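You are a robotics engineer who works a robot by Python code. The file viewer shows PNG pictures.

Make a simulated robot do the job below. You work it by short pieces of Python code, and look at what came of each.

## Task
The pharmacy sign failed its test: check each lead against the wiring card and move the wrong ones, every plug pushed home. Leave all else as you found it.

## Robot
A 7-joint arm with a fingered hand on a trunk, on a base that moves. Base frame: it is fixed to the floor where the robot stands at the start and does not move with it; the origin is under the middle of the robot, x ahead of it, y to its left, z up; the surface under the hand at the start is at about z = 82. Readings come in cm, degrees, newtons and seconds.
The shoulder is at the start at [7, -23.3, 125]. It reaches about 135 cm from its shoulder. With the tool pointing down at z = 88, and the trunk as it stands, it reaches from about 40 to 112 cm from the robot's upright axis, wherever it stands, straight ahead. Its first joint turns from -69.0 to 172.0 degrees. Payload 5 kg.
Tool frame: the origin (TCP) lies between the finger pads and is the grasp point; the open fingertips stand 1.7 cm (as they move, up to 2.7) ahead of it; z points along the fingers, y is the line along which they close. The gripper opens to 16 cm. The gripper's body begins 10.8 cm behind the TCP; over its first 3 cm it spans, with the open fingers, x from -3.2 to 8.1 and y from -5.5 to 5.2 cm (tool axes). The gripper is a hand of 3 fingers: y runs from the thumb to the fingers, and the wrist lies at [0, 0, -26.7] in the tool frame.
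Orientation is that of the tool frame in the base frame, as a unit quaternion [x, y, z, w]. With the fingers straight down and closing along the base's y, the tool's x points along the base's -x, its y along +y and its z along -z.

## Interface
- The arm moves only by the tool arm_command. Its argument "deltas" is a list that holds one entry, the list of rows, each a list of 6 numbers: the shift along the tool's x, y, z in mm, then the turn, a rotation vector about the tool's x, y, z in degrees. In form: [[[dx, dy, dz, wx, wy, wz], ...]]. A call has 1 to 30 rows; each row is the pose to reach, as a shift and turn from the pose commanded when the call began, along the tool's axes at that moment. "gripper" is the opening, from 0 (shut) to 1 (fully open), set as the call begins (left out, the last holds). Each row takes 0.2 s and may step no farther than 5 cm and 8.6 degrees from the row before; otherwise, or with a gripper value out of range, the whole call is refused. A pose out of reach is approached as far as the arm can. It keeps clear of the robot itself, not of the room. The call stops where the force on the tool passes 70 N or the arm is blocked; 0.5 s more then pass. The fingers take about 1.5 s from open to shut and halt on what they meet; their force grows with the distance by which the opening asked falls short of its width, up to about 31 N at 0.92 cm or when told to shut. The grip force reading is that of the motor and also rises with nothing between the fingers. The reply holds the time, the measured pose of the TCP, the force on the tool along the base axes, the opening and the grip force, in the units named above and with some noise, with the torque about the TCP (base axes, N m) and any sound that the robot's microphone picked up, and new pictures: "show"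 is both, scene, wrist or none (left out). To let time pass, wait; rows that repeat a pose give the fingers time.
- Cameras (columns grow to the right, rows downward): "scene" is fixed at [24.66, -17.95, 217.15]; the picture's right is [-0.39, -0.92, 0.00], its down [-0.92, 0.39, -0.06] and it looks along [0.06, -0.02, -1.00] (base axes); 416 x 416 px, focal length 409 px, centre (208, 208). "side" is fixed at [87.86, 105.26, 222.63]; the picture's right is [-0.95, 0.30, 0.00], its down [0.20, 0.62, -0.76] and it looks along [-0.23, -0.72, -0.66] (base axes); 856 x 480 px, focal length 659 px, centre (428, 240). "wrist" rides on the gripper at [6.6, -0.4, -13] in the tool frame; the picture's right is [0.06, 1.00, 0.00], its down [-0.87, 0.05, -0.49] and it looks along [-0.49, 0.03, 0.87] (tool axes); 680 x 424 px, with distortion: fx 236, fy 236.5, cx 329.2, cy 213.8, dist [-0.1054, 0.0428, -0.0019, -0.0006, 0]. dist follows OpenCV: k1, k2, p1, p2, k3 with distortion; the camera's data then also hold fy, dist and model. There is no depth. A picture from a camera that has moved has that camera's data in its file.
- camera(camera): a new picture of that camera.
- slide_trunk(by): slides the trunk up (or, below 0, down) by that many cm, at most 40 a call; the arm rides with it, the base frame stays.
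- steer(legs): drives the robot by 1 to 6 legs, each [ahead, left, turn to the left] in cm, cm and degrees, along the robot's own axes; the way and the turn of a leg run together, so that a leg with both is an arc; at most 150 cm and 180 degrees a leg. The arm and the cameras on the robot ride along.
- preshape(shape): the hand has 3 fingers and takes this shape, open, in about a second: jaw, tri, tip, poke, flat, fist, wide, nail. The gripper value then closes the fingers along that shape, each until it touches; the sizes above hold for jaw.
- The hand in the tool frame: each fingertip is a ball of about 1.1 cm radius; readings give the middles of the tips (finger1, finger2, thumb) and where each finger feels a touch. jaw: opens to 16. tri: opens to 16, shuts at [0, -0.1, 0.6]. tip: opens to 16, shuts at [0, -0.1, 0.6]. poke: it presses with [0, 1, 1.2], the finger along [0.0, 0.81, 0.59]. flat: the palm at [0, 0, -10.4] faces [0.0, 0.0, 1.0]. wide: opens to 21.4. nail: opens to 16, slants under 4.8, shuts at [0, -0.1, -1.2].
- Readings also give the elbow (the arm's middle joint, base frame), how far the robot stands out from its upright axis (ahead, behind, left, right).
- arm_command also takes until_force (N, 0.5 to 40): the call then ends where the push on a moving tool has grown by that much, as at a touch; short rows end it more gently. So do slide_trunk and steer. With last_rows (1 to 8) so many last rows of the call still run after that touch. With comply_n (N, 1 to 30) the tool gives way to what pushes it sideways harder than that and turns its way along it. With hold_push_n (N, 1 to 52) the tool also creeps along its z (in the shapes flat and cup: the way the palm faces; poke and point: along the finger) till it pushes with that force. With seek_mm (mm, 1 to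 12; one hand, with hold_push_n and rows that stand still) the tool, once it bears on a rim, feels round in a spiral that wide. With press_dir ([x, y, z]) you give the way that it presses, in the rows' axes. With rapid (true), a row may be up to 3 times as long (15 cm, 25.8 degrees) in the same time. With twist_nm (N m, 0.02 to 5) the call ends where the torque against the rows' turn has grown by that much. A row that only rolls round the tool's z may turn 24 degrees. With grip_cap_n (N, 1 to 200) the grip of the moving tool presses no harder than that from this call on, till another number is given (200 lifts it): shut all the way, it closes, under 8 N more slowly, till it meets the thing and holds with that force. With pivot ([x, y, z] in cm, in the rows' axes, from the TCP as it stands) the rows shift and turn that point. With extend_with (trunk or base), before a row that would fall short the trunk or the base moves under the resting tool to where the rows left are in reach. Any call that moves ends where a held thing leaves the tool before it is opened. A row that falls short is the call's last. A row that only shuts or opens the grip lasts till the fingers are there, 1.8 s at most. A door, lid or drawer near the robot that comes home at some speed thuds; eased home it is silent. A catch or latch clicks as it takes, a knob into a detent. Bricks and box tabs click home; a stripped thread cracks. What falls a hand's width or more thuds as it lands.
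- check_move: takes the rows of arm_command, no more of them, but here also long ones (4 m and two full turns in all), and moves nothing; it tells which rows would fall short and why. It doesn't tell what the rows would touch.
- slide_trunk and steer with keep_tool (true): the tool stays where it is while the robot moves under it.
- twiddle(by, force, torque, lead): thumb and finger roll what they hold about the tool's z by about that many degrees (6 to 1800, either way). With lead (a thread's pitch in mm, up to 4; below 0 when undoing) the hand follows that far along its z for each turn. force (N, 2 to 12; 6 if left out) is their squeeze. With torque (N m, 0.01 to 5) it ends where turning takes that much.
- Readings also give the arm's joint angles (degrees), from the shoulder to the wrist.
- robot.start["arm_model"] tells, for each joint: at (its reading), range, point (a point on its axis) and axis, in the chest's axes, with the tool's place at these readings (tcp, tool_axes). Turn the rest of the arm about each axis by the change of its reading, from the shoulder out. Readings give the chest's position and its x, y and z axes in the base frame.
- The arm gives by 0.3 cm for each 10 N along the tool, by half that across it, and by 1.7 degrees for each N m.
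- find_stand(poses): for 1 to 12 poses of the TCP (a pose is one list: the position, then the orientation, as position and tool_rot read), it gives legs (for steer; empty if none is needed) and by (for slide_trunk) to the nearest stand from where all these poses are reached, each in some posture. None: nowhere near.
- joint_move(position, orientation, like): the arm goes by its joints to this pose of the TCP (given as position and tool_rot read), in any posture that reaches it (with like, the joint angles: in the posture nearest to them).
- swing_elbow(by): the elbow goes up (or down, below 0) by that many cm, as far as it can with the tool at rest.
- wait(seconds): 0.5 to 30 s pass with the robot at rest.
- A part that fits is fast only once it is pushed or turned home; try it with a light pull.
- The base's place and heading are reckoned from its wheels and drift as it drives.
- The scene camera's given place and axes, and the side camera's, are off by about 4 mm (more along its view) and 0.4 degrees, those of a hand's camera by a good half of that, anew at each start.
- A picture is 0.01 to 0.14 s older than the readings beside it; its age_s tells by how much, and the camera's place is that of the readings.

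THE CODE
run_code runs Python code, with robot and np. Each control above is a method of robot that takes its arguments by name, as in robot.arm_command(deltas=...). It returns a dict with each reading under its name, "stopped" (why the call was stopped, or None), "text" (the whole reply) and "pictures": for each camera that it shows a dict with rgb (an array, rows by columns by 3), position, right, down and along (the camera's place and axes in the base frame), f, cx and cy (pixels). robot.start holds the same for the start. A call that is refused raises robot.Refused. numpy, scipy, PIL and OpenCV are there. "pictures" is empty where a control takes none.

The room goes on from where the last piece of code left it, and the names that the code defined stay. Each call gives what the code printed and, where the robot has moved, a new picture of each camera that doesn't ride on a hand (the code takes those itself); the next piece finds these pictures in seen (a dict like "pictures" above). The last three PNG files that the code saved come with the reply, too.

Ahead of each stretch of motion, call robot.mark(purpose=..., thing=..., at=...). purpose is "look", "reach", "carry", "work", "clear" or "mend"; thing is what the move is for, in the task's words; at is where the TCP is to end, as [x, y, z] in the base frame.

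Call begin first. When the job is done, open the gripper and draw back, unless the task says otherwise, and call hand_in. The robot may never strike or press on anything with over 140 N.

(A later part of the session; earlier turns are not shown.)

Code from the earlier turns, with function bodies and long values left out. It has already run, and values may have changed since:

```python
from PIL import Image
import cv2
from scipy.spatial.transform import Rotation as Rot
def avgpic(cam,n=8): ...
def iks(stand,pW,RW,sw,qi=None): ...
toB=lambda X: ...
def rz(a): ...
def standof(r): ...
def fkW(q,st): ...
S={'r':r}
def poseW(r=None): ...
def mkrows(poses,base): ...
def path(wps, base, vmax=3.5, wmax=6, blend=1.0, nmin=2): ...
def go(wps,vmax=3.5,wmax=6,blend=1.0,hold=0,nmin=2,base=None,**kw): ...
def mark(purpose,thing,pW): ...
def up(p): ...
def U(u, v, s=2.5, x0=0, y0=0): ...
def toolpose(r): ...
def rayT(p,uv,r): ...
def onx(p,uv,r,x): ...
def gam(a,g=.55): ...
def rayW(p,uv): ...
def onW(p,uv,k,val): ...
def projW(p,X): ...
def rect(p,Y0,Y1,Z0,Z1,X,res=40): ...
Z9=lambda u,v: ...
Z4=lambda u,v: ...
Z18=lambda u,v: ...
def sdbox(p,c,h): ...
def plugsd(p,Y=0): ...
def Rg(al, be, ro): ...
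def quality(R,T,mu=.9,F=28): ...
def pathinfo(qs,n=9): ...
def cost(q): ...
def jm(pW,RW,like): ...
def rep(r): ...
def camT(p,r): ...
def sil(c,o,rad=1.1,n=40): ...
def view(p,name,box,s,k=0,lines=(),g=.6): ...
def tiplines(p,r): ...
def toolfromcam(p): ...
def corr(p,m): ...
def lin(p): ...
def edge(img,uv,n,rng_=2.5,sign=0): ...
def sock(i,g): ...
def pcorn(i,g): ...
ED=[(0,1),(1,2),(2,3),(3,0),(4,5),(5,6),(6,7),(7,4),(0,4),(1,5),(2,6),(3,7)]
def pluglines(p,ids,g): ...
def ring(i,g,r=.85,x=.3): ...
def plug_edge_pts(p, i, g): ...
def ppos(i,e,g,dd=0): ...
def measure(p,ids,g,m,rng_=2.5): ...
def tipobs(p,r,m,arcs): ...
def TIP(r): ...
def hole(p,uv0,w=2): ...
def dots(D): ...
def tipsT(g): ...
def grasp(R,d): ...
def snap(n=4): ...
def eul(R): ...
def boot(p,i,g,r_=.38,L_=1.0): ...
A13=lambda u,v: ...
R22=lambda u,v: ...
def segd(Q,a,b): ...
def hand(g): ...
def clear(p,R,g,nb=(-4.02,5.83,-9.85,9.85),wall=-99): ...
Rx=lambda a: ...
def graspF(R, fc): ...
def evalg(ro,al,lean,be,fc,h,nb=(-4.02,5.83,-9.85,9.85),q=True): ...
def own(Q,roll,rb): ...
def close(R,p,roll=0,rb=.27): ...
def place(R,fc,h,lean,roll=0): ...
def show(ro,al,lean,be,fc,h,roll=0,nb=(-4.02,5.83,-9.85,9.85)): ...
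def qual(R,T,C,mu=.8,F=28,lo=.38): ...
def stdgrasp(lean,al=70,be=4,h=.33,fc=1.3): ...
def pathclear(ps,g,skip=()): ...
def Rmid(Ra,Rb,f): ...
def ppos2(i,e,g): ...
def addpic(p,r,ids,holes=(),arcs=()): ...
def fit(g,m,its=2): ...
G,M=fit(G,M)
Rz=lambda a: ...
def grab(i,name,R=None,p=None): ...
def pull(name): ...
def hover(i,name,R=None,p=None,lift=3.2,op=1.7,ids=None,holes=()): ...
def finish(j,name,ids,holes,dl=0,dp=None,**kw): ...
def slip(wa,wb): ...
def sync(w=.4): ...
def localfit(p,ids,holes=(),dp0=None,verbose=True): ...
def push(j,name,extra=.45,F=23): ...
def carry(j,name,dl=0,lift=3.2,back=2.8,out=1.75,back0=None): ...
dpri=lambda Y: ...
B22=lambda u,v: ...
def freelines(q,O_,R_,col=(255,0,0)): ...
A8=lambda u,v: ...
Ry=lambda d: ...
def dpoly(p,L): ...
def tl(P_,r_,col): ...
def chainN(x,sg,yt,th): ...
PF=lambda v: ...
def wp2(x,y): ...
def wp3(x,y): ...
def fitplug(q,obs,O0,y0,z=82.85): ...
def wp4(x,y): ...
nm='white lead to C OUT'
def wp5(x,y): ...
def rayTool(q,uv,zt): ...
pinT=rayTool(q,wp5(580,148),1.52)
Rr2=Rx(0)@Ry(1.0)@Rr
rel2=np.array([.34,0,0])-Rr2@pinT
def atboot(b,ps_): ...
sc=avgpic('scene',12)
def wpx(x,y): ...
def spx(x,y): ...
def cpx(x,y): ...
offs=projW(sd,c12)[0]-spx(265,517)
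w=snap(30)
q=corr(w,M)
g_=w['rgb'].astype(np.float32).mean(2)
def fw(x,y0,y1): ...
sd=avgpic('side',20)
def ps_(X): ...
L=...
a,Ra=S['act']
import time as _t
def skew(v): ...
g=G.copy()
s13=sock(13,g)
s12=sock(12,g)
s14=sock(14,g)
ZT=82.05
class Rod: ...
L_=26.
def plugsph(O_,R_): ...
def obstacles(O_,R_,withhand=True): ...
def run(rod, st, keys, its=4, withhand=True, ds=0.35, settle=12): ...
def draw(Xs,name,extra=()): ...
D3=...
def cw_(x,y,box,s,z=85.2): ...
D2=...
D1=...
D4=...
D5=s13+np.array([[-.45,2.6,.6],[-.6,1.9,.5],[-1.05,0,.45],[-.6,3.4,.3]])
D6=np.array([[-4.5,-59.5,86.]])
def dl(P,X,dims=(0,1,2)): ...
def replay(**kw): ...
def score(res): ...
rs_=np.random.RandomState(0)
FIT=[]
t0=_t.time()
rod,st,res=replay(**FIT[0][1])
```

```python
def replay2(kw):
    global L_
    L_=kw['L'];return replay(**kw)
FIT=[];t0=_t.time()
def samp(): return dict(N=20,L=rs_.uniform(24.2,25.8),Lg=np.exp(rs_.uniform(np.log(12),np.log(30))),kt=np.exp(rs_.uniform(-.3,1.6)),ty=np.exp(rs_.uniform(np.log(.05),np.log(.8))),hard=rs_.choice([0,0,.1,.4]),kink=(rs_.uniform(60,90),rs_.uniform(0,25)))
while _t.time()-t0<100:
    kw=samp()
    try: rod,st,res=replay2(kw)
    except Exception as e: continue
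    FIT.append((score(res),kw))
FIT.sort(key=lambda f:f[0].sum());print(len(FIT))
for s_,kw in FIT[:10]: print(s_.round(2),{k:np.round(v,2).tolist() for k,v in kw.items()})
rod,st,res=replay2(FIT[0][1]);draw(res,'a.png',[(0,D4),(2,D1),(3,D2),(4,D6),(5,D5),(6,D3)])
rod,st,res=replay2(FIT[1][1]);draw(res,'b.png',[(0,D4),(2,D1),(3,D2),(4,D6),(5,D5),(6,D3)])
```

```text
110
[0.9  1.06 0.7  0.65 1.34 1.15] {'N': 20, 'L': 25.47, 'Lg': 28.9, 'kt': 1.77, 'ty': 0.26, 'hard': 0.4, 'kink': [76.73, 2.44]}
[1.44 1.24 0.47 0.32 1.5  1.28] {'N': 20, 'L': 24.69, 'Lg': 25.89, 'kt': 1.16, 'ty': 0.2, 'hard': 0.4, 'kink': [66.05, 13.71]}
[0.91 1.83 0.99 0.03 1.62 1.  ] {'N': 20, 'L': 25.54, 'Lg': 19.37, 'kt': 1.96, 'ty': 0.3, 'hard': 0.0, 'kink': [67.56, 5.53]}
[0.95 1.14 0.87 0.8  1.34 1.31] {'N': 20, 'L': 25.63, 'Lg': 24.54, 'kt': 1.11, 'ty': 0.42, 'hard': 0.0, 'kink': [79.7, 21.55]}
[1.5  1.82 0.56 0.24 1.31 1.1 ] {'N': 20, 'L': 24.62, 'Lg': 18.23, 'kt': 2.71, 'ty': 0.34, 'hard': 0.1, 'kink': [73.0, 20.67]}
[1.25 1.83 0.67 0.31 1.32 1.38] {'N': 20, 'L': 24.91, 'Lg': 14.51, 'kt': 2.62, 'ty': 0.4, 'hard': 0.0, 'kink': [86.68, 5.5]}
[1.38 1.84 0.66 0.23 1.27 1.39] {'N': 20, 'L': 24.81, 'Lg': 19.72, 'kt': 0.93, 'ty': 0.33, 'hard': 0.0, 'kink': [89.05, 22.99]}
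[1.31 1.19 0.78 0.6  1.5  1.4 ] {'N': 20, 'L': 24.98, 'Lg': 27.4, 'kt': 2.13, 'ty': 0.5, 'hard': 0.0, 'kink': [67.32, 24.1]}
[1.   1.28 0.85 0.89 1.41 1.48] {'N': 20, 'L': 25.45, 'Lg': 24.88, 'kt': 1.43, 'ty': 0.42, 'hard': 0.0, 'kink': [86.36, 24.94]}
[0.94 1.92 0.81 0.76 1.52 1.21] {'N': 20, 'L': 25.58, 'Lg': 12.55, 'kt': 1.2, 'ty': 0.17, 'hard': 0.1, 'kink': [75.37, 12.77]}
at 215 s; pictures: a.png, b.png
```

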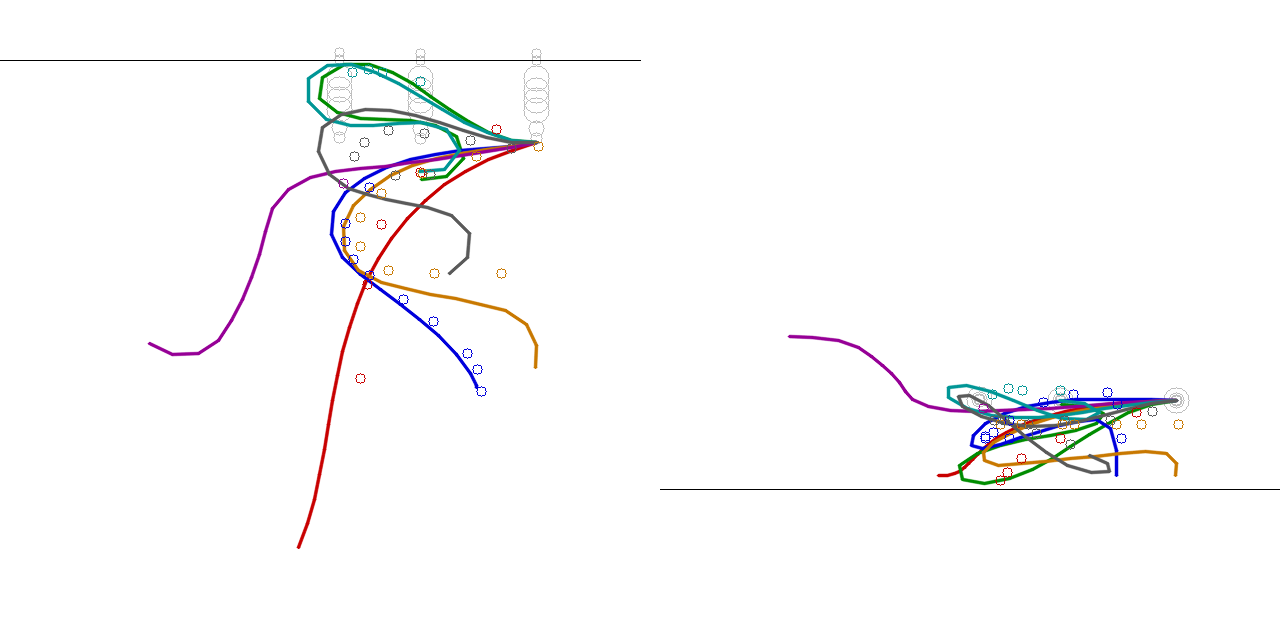

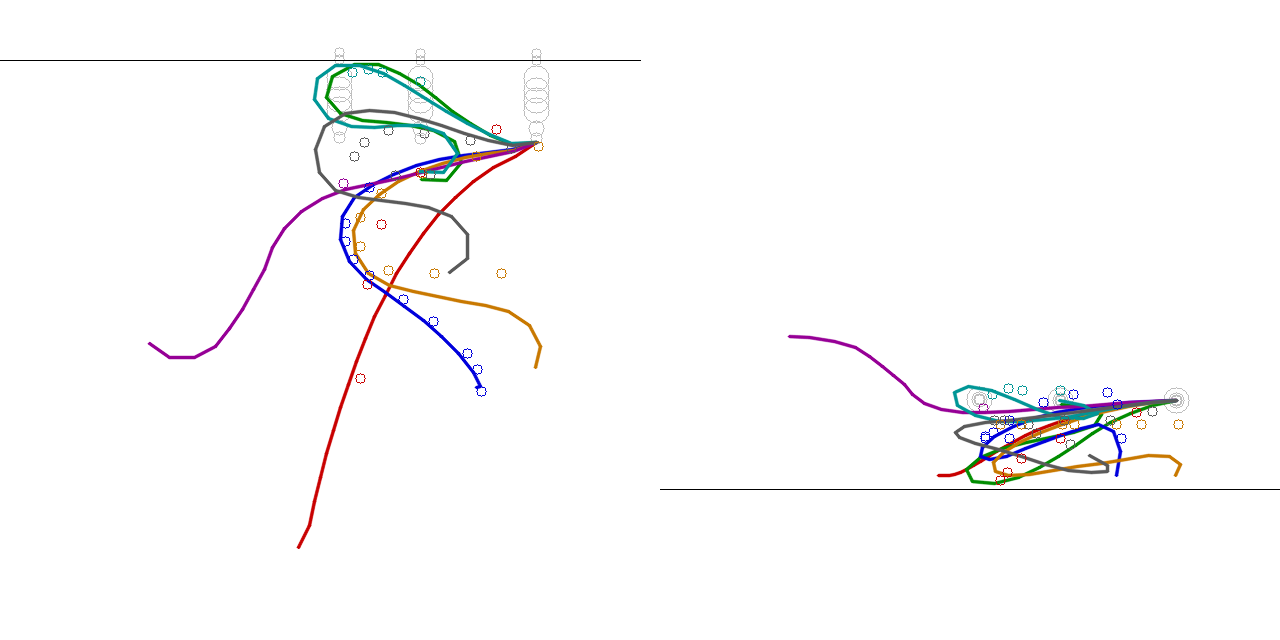

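```python
ENS=[]
bn=np.array([-8.95,-64.8,83.65])
def hooked(kw):
    rod,st,res=replay2(kw)
    k=dict(its=3,ds=.5,settle=5)
    st,o=run(rod,st,[([-13,-67,87],Rz(65)),([-13,-67,83.6],Rz(65)@Rx(-45)),(bn,Rz(-1)@Ry(12)@Rx(-35)),(bn,Rz(-1))],**k)
    return rod,st,o[-1]
Xs=[]
for s_,kw in FIT[:8]:
    rod,st,X=hooked(kw);ENS.append((kw,rod,st));Xs.append(X);print(dl(D3,X).round(1))
draw(Xs,'a.png',[(7,D3)])
```

```text
[0.6 1.  1.6 2.  1.4 0.7 0.1 0.4]
[0.4 0.5 1.1 1.7 2.7 3.3 2.5 2.2]
[0.4 0.3 0.9 1.5 2.3 2.9 2.4 1.8]
[0.6 1.3 2.1 2.4 1.4 0.6 0.9 1.4]
[0.5 1.1 2.  1.7 1.  0.9 0.6 0.2]
[0.5 0.7 1.5 2.2 3.1 3.2 2.5 2.4]
[0.5 0.8 1.1 1.5 2.3 2.7 2.4 2.7]
[0.4 0.7 1.7 2.5 3.4 3.2 2.5 2.4]
at 215 s; pictures: a.png
```

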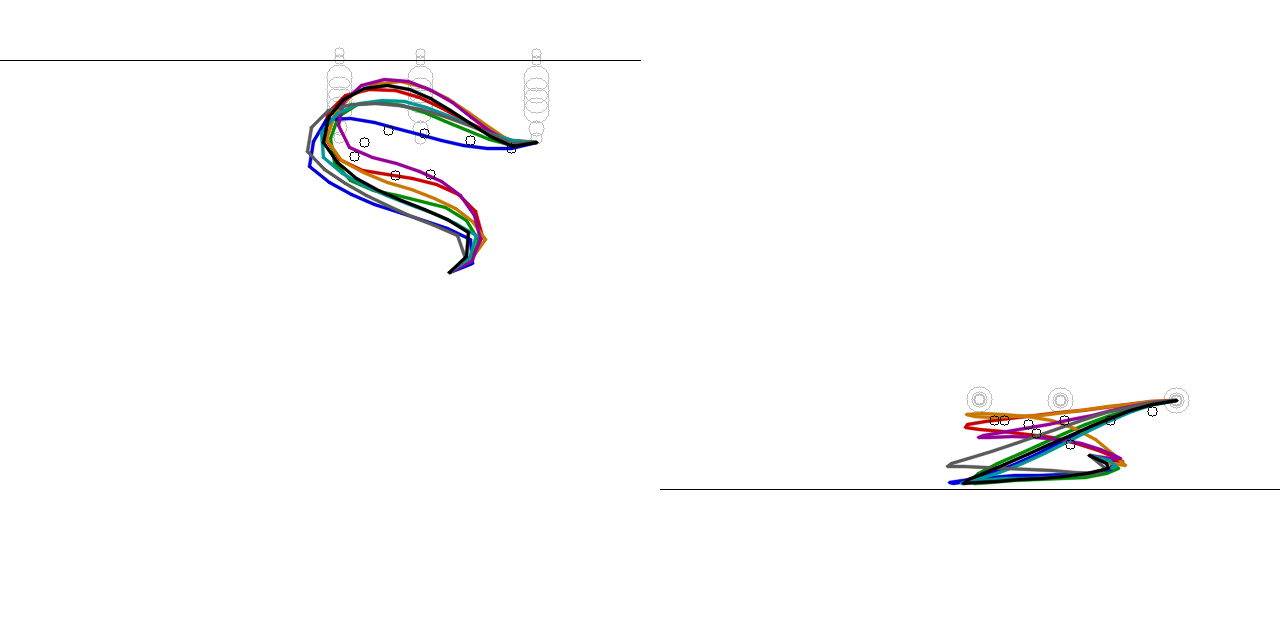

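```python
ST=.55
_init=Rod.__init__
def __init2(s,**kw):
    _init(s,**kw);s.B=s14+[-4.1-ST,0,0]
Rod.__init__=__init2
def run(rod,st,keys,its=4,withhand=True,ds=.35,settle=12):
    out=[]
    if len(st)==2: st=(st[0]+st[1]@[ST,0,0],st[1],0)
    for b1,R1 in keys:
        b0,R0,_=st;b1=np.array(b1,float);n=int(max(np.linalg.norm(b1-b0)/ds,np.degrees(Rot.from_matrix(R0.T@R1).magnitude())/4,1))+1
        for t in np.linspace(0,1,n+1)[1:]:
            b=b0+(b1-b0)*t;R=Rmid(R0,R1,t);X=rod.step(b-R@[ST,0,0],R,obstacles(b+R@[4.1,0,0],R,withhand),its)
        st=(b1,R1,0);out.append(X)
    if settle: out[-1]=rod.step(b-R@[ST,0,0],R,obstacles(b+R@[4.1,0,0],R,withhand),settle*3)
    return st,out
FIT=[];t0=_t.time()
def samp(): return dict(N=20,L=rs_.uniform(23.2,24.6),Lg=np.exp(rs_.uniform(np.log(15),np.log(35))),kt=np.exp(rs_.uniform(-.3,1.3)),ty=np.exp(rs_.uniform(np.log(.08),np.log(.5))),hard=rs_.choice([0,0,.1,.4]),kink=(rs_.uniform(65,95),rs_.uniform(0,15)))
while _t.time()-t0<110:
    kw=samp()
    try:
        rod,st,res=replay2(kw)
        st,o=run(rod,st,[([-12,-66,87],Rz(60)),([-12,-66,83.6],Rz(60)@Rx(-45)),(bn,Rz(-1)@Ry(12)@Rx(-35)),(bn,Rz(-1))],its=3,ds=.5,settle=5)
    except Exception as e: continue
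    res[6]=o[-1];s_=score(res);s_[4]=0;FIT.append((s_,kw,rod,st,res))
FIT.sort(key=lambda f:f[0].sum()+2*f[0][5]);print(len(FIT))
for f in FIT[:10]: print(f[0].round(2),{k:np.round(v,2).tolist() for k,v in f[1].items()})
draw([f[4][6] for f in FIT[:8]],'a.png',[(7,D3)]);draw(FIT[0][4],'b.png',[(0,D4),(2,D1),(3,D2),(4,D6),(5,D5),(6,D3)])
```

```text
101
[1.39 1.4  0.56 0.53 0.   1.04] {'N': 20, 'L': 24.41, 'Lg': 24.65, 'kt': 1.29, 'ty': 0.38, 'hard': 0.4, 'kink': [85.43, 5.13]}
[1.89 1.35 0.55 0.61 0.   0.92] {'N': 20, 'L': 23.91, 'Lg': 18.58, 'kt': 2.09, 'ty': 0.28, 'hard': 0.4, 'kink': [86.36, 0.81]}
[1.86 1.28 0.59 0.59 0.   0.95] {'N': 20, 'L': 23.92, 'Lg': 25.94, 'kt': 1.57, 'ty': 0.27, 'hard': 0.4, 'kink': [85.59, 4.44]}
[1.4  2.04 0.56 0.1  0.   1.04] {'N': 20, 'L': 24.55, 'Lg': 25.81, 'kt': 2.23, 'ty': 0.09, 'hard': 0.4, 'kink': [79.45, 7.12]}
[1.44 1.87 0.68 0.22 0.   1.03] {'N': 20, 'L': 24.4, 'Lg': 15.96, 'kt': 3.45, 'ty': 0.32, 'hard': 0.4, 'kink': [94.94, 8.01]}
[1.92 2.07 0.53 0.34 0.   0.84] {'N': 20, 'L': 23.85, 'Lg': 25.94, 'kt': 1.96, 'ty': 0.12, 'hard': 0.4, 'kink': [82.58, 8.54]}
[1.49 1.48 0.53 0.82 0.   1.04] {'N': 20, 'L': 24.3, 'Lg': 15.79, 'kt': 3.06, 'ty': 0.41, 'hard': 0.0, 'kink': [82.03, 14.74]}
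[1.92 2.11 0.58 0.07 0.   0.94] {'N': 20, 'L': 23.88, 'Lg': 18.64, 'kt': 2.77, 'ty': 0.12, 'hard': 0.4, 'kink': [92.88, 1.84]}
[1.63 1.75 0.63 0.41 0.   1.03] {'N': 20, 'L': 24.13, 'Lg': 21.47, 'kt': 1.02, 'ty': 0.16, 'hard': 0.4, 'kink': [72.43, 12.41]}
[1.57 1.39 0.54 1.19 0.   0.98] {'N': 20, 'L': 24.14, 'Lg': 31.72, 'kt': 1.39, 'ty': 0.44, 'hard': 0.1, 'kink': [80.74, 5.31]}
at 215 s; pictures: a.png, b.png
```

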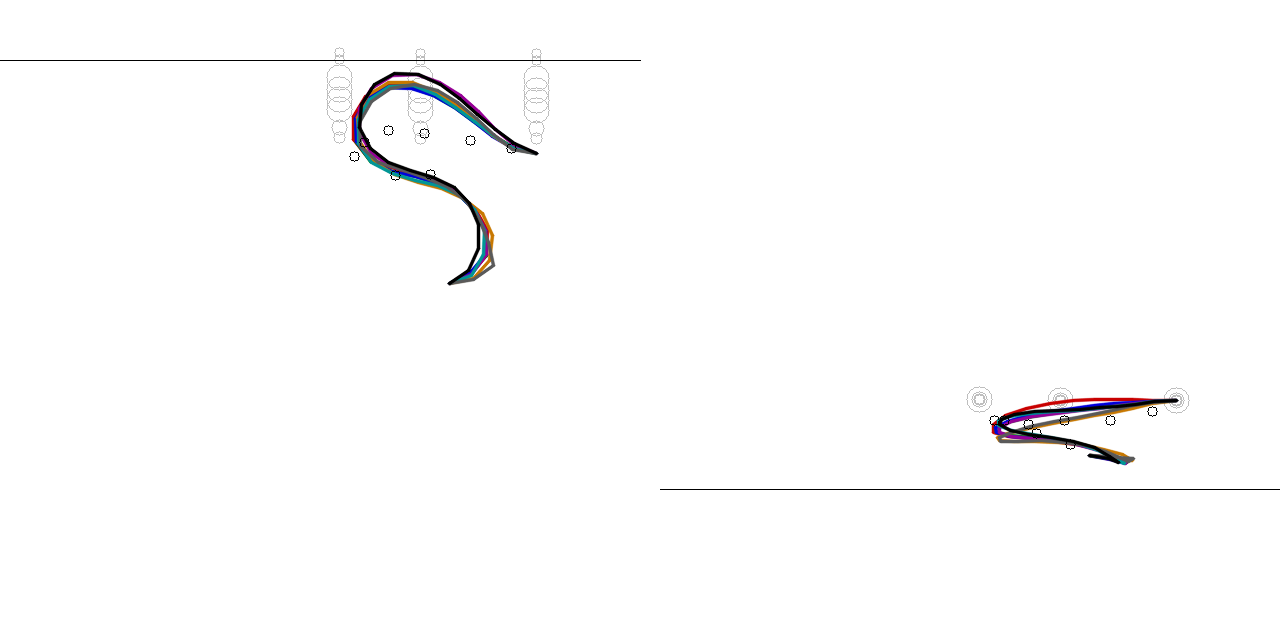

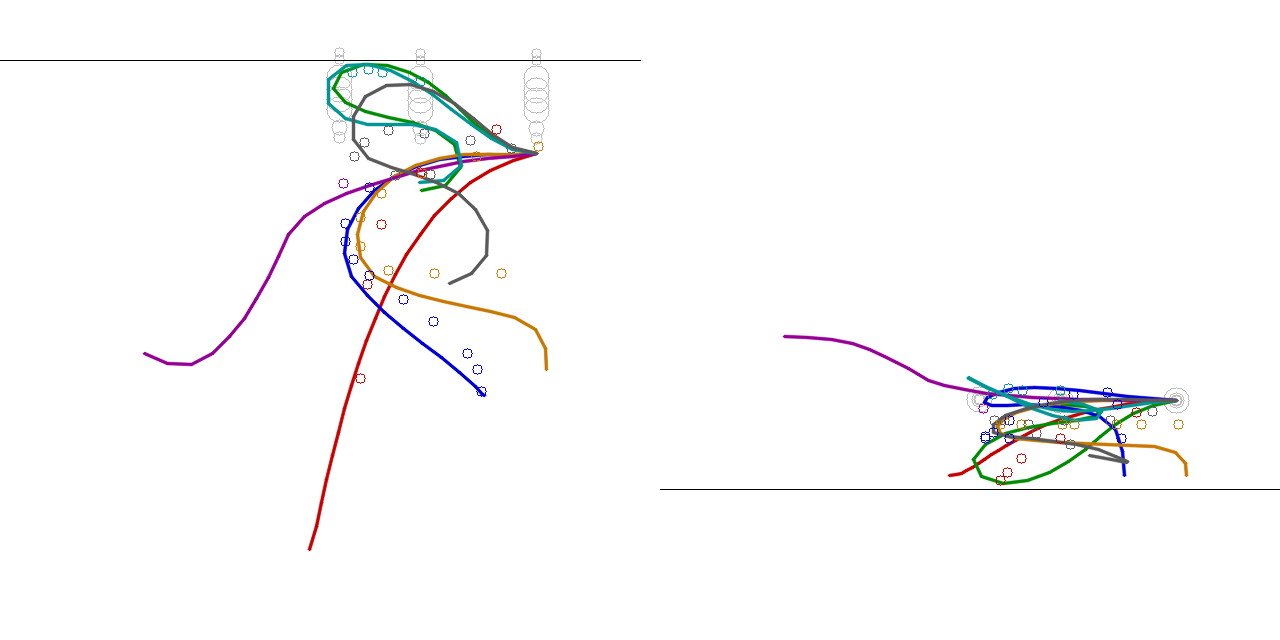

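```python
ENS=[(f[1],f[2],f[3]) for f in FIT[:6]]
def B_(dx,dy,dz): return s13+[dx-4.1,dy,dz]
def trial(keys,name=None,idx=-1):
    global L_
    Xs=[];out=[]
    for kw,rod,st in ENS:
        L_=kw['L'];st2,o=run(rod.copy(),st,keys,its=3,ds=.4,settle=4);Xs.append(o)
        X=o[-1];Xd=np.concatenate([X[:-1]+(X[1:]-X[:-1])*t for t in (0,.25,.5,.75)])-s13
        d=np.sqrt(np.clip(-1.6-Xd[:,0],0,9)**2+Xd[:,1]**2+Xd[:,2]**2);k=d.argmin();out.append((round(d[k],1),round(Xd[k,2],1),round(Xd[:,0].min(),0)))
    if name: draw([o[idx] for o in Xs],name)
    return [tuple(float(v) for v in o) for o in out],Xs
fin=[(B_(-2.6,0,.6),Rz(0)),(B_(-1.4,0,0),Rz(0))]
UN=[(B_(-8,-2.5,-1),Rz(50)),(B_(-8,-2.5,5),Rz(50)@Rx(10))]
C={}
C['under']=UN+[(B_(-7,-1.5,4),Rz(0)@Rx(15)),(B_(-6,-1,-1),Rx(15)),(B_(-4,-.5,-.5),Rx(12))]+fin
C['high']=UN+[(B_(-6,-1,8),Rz(0)@Rx(10)),(B_(-2.5,0,8),Rx(10)),(B_(-2,0,2),Rx(5))]+fin
C['yaw-60']=UN+[(B_(-6,0,6),Rz(-60)),(B_(-3.5,1,2.5),Rz(-60)),(B_(-2.5,0,1.5),Rz(0))]+fin
C['yaw-90']=UN+[(B_(-6,0,6),Rz(-90)),(B_(-4,2,3),Rz(-90)),(B_(-2.5,0,1.5),Rz(0))]+fin
C['left']=UN+[(B_(-5,6,6),Rz(-10)),(B_(-2.5,12,4),Rz(-45)),(B_(-2.2,4,3),Rz(-45)),(B_(-2,0,2),Rz(-15))]+fin
C['right']=UN+[(B_(-8,-4,6),Rz(0)),(B_(-4,-5,6),Rz(-20)),(B_(-2.5,-2,3),Rz(-10))]+fin
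for k,v in C.items(): print(k,trial(v,'m_'+k+'.png')[0])
ims=[np.array(Image.open('m_'+k+'.png').resize((768,384))) for k in C];Image.fromarray(np.vstack([np.hstack(ims[i:i+2]) for i in (0,2,4)])).save('a.png')
```

```text
under [(1.5, -0.9, -6.0), (2.1, -1.3, -6.0), (2.0, -1.1, -6.0), (2.4, -1.8, -6.0), (2.2, -2.0, -6.0), (2.3, -1.8, -6.0)]
high [(0.5, -0.5, -6.0), (0.4, -0.4, -6.0), (0.4, -0.4, -6.0), (2.5, -1.9, -6.0), (2.2, -1.1, -6.0), (0.5, -0.5, -6.0)]
yaw-60 [(1.5, -0.9, -6.0), (2.0, -1.3, -6.0), (1.9, -1.2, -6.0), (2.6, -2.1, -6.0), (2.2, -2.0, -6.0), (0.2, -0.2, -6.0)]
yaw-90 [(1.5, -0.9, -6.0), (0.4, -0.4, -6.0), (0.4, -0.4, -6.0), (2.7, -2.1, -6.0), (0.5, -0.5, -6.0), (0.4, -0.4, -6.0)]
left [(0.8, -0.8, -6.0), (0.9, -0.8, -6.0), (0.9, -0.8, -6.0), (2.8, -2.3, -6.0), (0.8, -0.7, -6.0), (1.2, -1.1, -6.0)]
right [(0.5, -0.5, -6.0), (0.4, -0.4, -6.0), (0.4, -0.4, -6.0), (2.5, -1.9, -6.0), (0.5, -0.5, -6.0), (0.4, -0.4, -6.0)]
at 215 s; pictures: m_left.png, m_right.png, a.png
```

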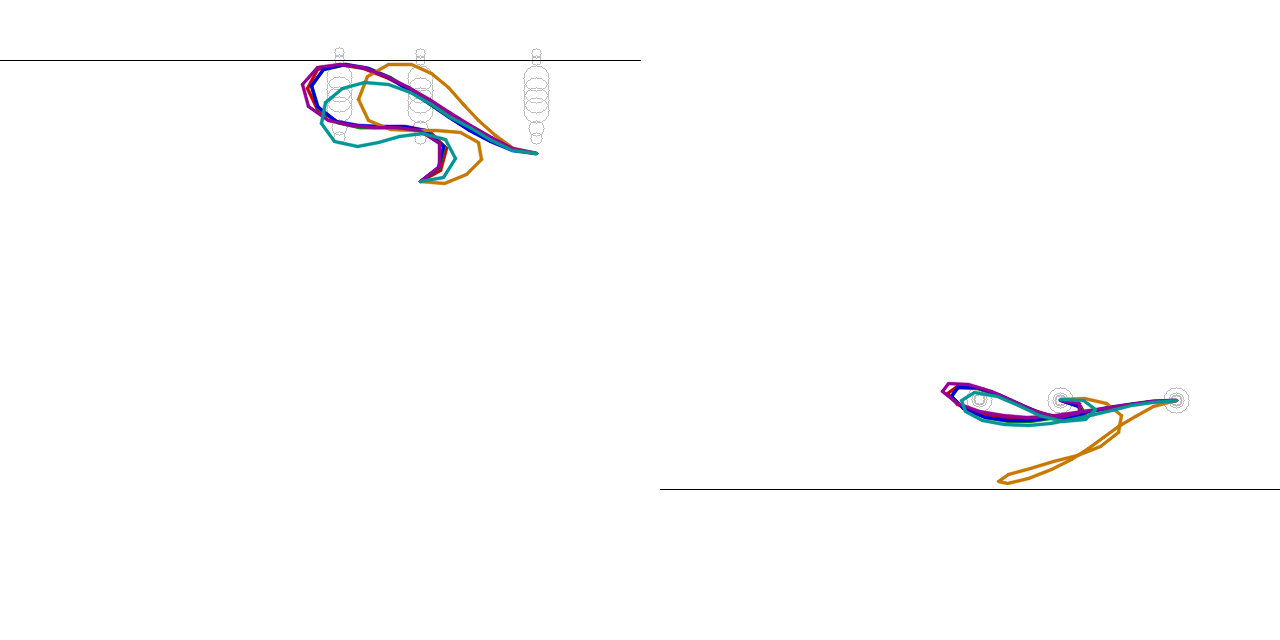

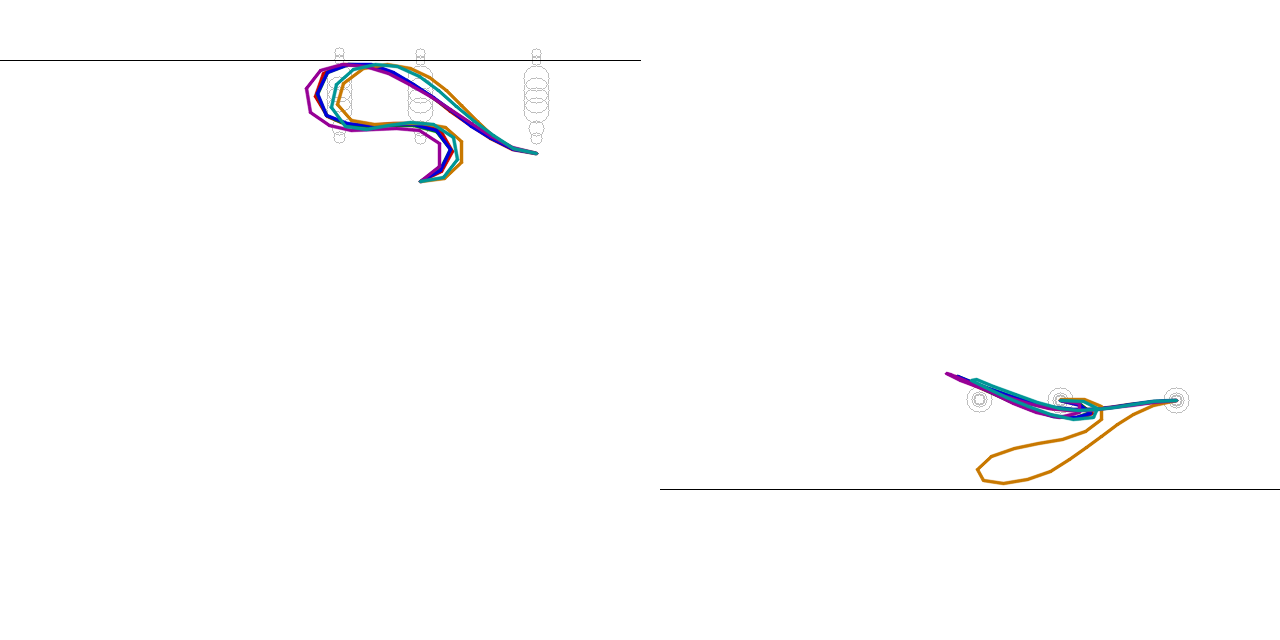

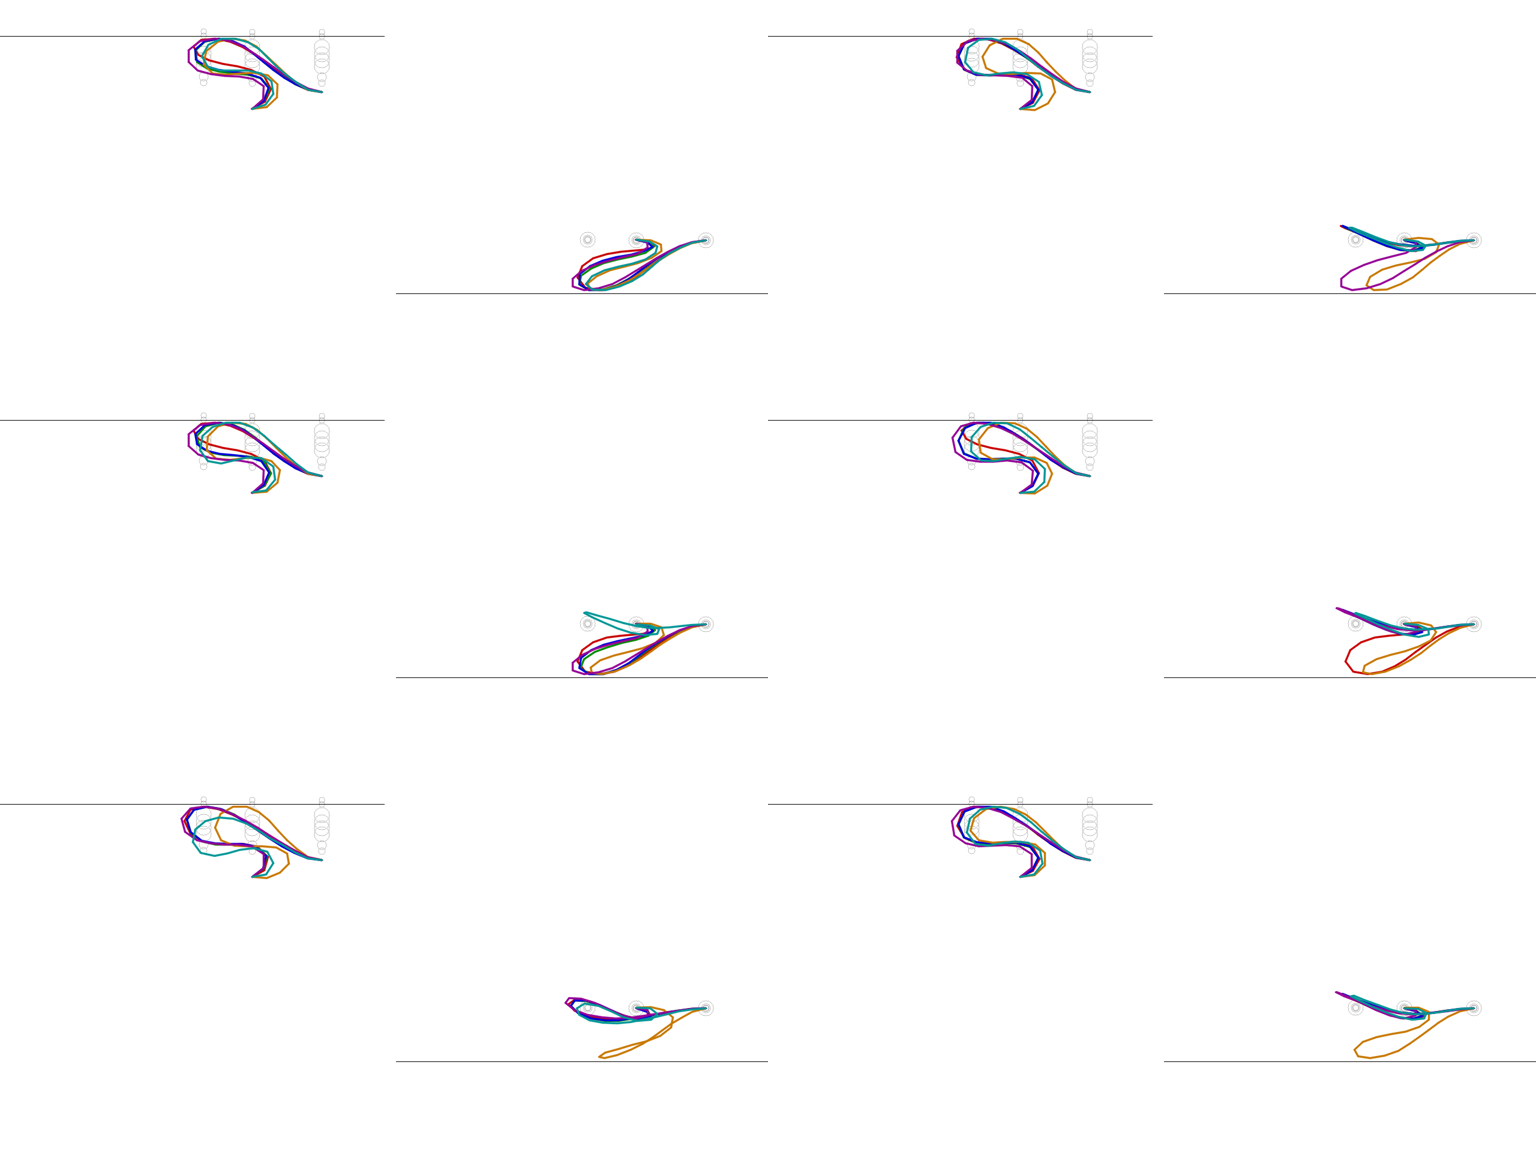

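```python
K1=[(B_(-7.6,-2.2,-2.2),Rz(32)@Rx(6)),(B_(-7.5,-2.2,3),Rz(28)@Rx(18)),(B_(-6.5,-1.5,3.5),Rz(-12)@Rx(18))]
K2=[(B_(-6.3,-1.2,-1.4),Rz(-4)@Rx(15))]
K3=[(B_(-4.2,-.6,-.9),Rx(12)),(B_(-2.6,0,0),Rx(8)),(B_(-1.4,0,0),Rx(5))]
o,Xs=trial(K1+K2+K3,'a.png');print(o)
draw([x[2] for x in Xs],'b.png');draw([x[3] for x in Xs],'c.png')
rel2=np.array([.34,0,0])-Rr2@(pinT*np.array([1,1,0])+[-.09,0,1.65]);print(rel2)
def H_(b,R): return (np.array(b)+R@(rel2+[4.1,0,0]),R@Ry(-1.5)@Rr2)
for K,base in ((K1,S['cmd']),(K2+K3,H_(*K1[-1]))):
    ps=path([H_(*k) for k in K],base,1.4,7,1.5);print(len(ps));print(pathclear(ps,.2,skip=(13,)).round(1).min(0))
ps=path([H_(*k) for k in K1+K2+K3],S['cmd'],1.6,8,1.5)
print(robot.check_move(deltas=[np.round(mkrows(ps,S['cmd']),3).tolist()])['text'])
```

```text
[(1.6, -1.0, -6.0), (2.2, -1.4, -6.0), (2.0, -1.2, -6.0), (2.5, -2.1, -6.0), (2.2, -2.0, -6.0), (2.3, -2.0, -6.0)]
[-2.939936   -0.04922858  1.67897878]
18
[ 1.5  5.   3.8  2.8 -0.6]
10
[ 2.9  2.   1.   1.4 -0.3]
every row is in reach
fingertips at the last pose, as now bent (base frame): [[4.3, -57.3, 87.6], [6.6, -59.3, 87.6], [4.3, -59.4, 87.9]]
at 215 s; pictures: scene, side, a.png, b.png, c.png
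```

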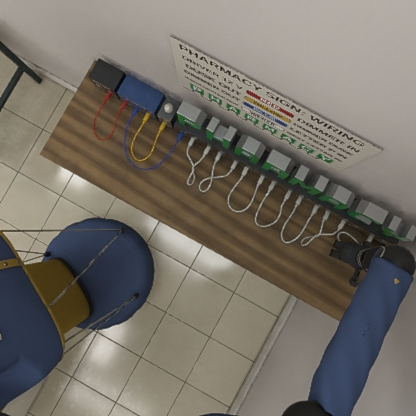

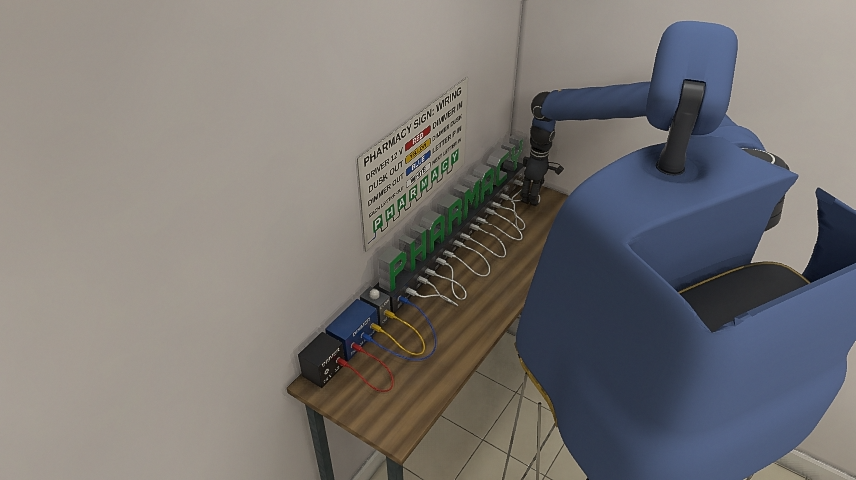

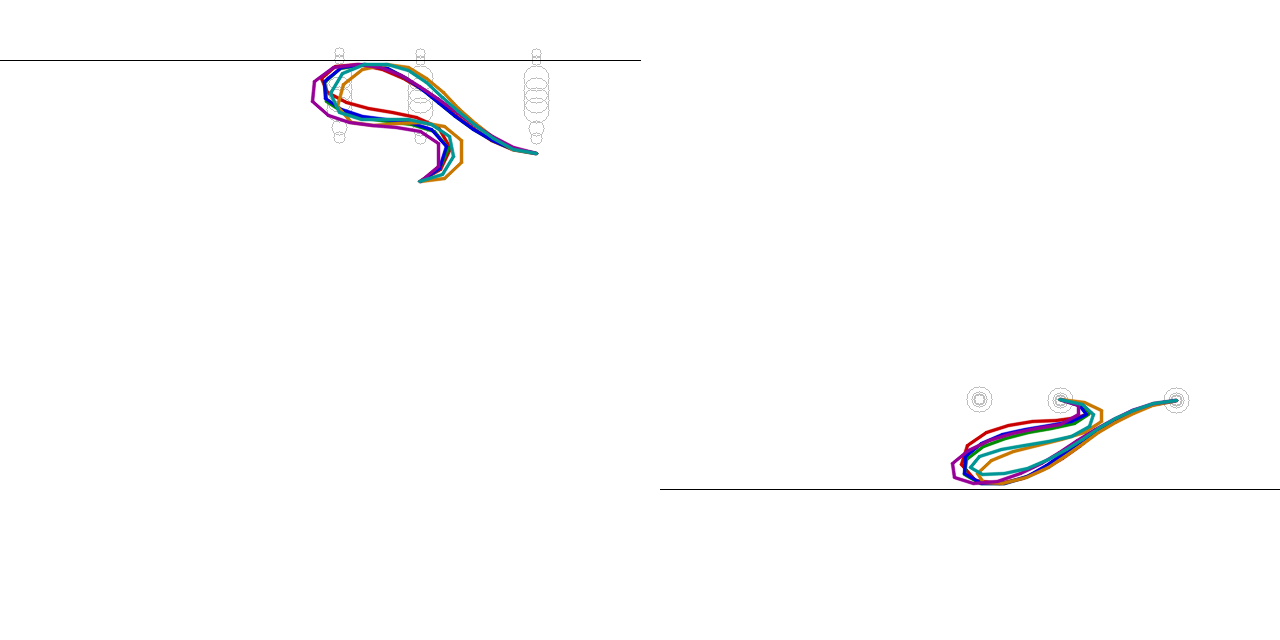

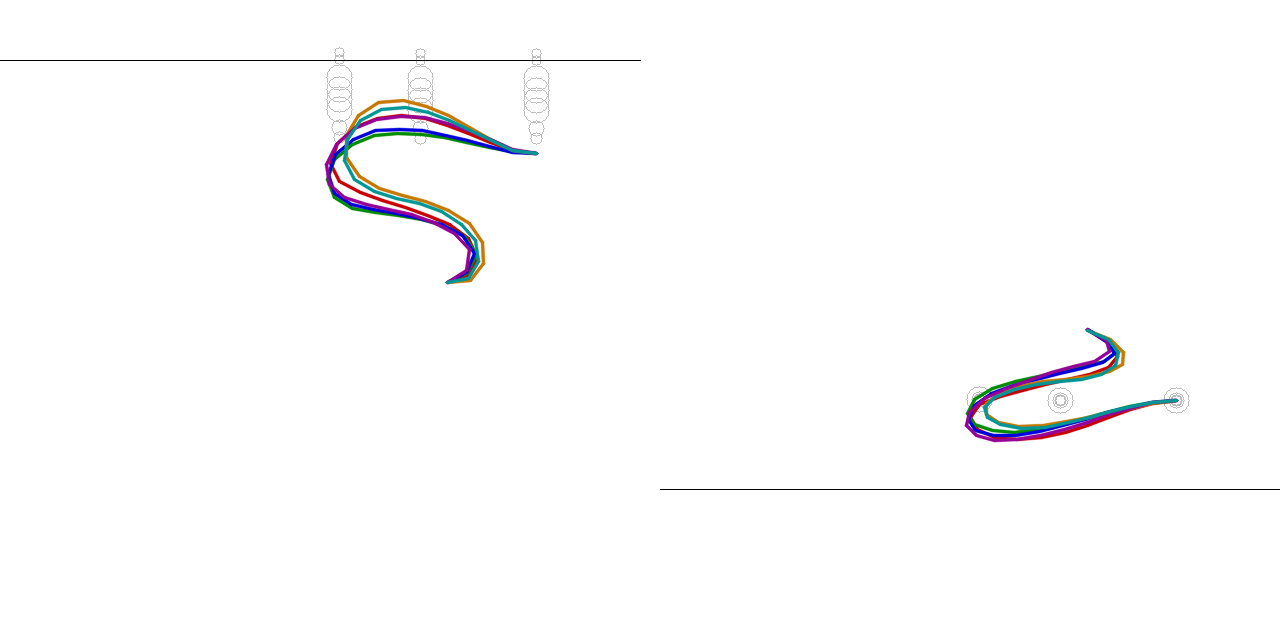

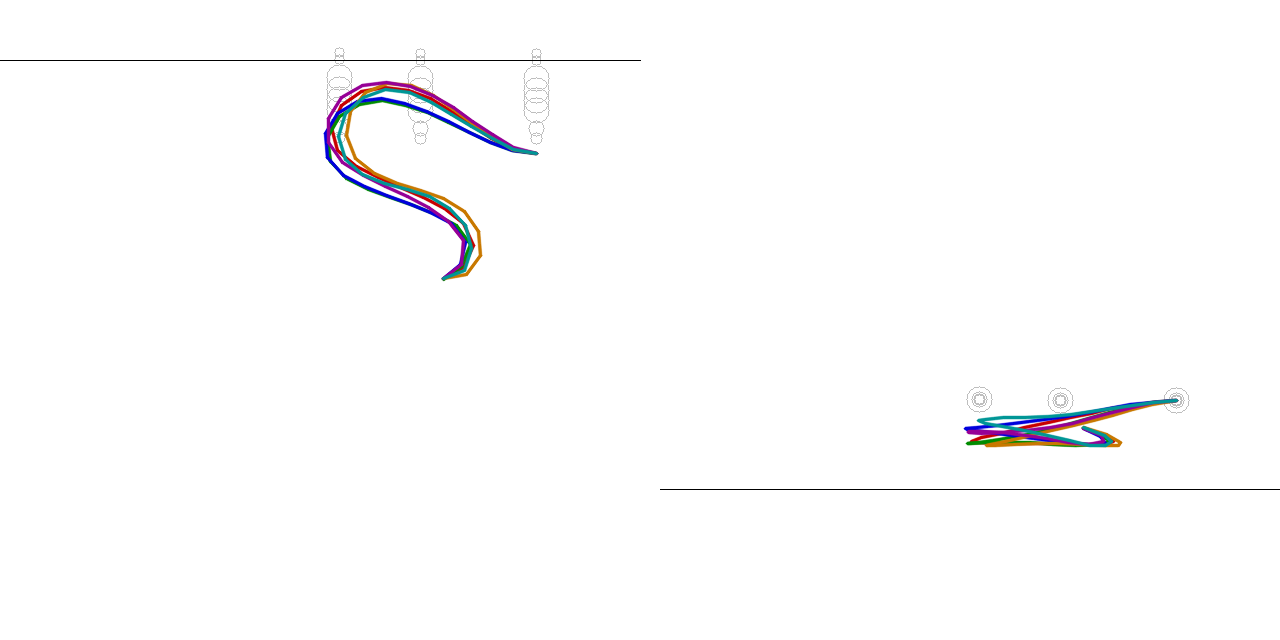

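```python
K1=[(B_(-7.6,-2.0,-2.3),Rz(30)@Rx(5)),(B_(-7.5,-2.0,2.8),Rz(26)@Ry(-10)@Rx(10)),(B_(-6.5,-1.4,3.3),Rz(-12)@Ry(-10)@Rx(10))]
K2=[(B_(-6.3,-1.2,-1.2),Rz(-6)@Rx(9))]
K3=[(B_(-4.2,-.6,-.9),Rx(8)),(B_(-2.6,0,0),Rx(6)),(B_(-1.4,0,0),Rx(5))]
print(trial(K1+K2+K3)[0])
wps=[H_(*k) for k in K1];ps=path(wps,S['cmd'],1.5,7.5,1.5);print(len(ps),pathclear(ps,.2,skip=(13,)).round(1).min(0))
cm=robot.check_move(deltas=[np.round(mkrows(ps,S['cmd']),3).tolist()])['text'];print(cm)
wB=w
if 'every row' in cm:
    mark('mend',nm,wps[-1][0])
    r=go(wps,1.5,7.5,1.5)
    w=snap(8);sync();print('slip',slip(wB,w))
    view(w,'c.png',(120,110,520,330),3,2,g=.55)
    sd=avgpic('side',12);view(sd,'a.png',(490,168,550,218),18,0,g=.6)
    sc=avgpic('scene',12);view(sc,'b.png',(320,205,385,270),16,0,g=.6)
```

```text
[(1.6, -1.0, -6.0), (2.2, -1.4, -6.0), (2.0, -1.2, -6.0), (2.5, -1.9, -6.0), (2.2, -2.0, -6.0), (2.5, -1.9, -6.0)]
16 [1.5 6.  4.  3.  1.9]
every row is in reach
fingertips at the last pose, as now bent (base frame): [[0.0, -54.1, 90.9], [1.8, -56.4, 91.4], [-0.5, -56.1, 91.3]]
t 218.3 stop None p [ -8.02 -65.3   91.63] al/be/ro [  75.3   30.1 -146. ] F [ 0.1 -0.7 -0.8] M [0.   0.   0.05] open 0.21 grip 14.7 elb [-56. -61. 141.] q [77, 46, -97, 70, -59, 6, -2] tips [[1.5, 0.83, 0.48], [-1.52, 1.02, 0.58], [0.0, -0.68, 0.19]]
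   > touch: [[1.01, 0.34, 1.54], [-1.07, 0.46, 1.42], [-0.22, -0.25, 1.14]]
   act-cmd [0.11 0.08 0.03] [-0.1 -0.   0.2]
slip (array([0.8, 1.2]), 0.76085364818573)
at 218 s; pictures: scene, side, c.png, a.png, b.png
```

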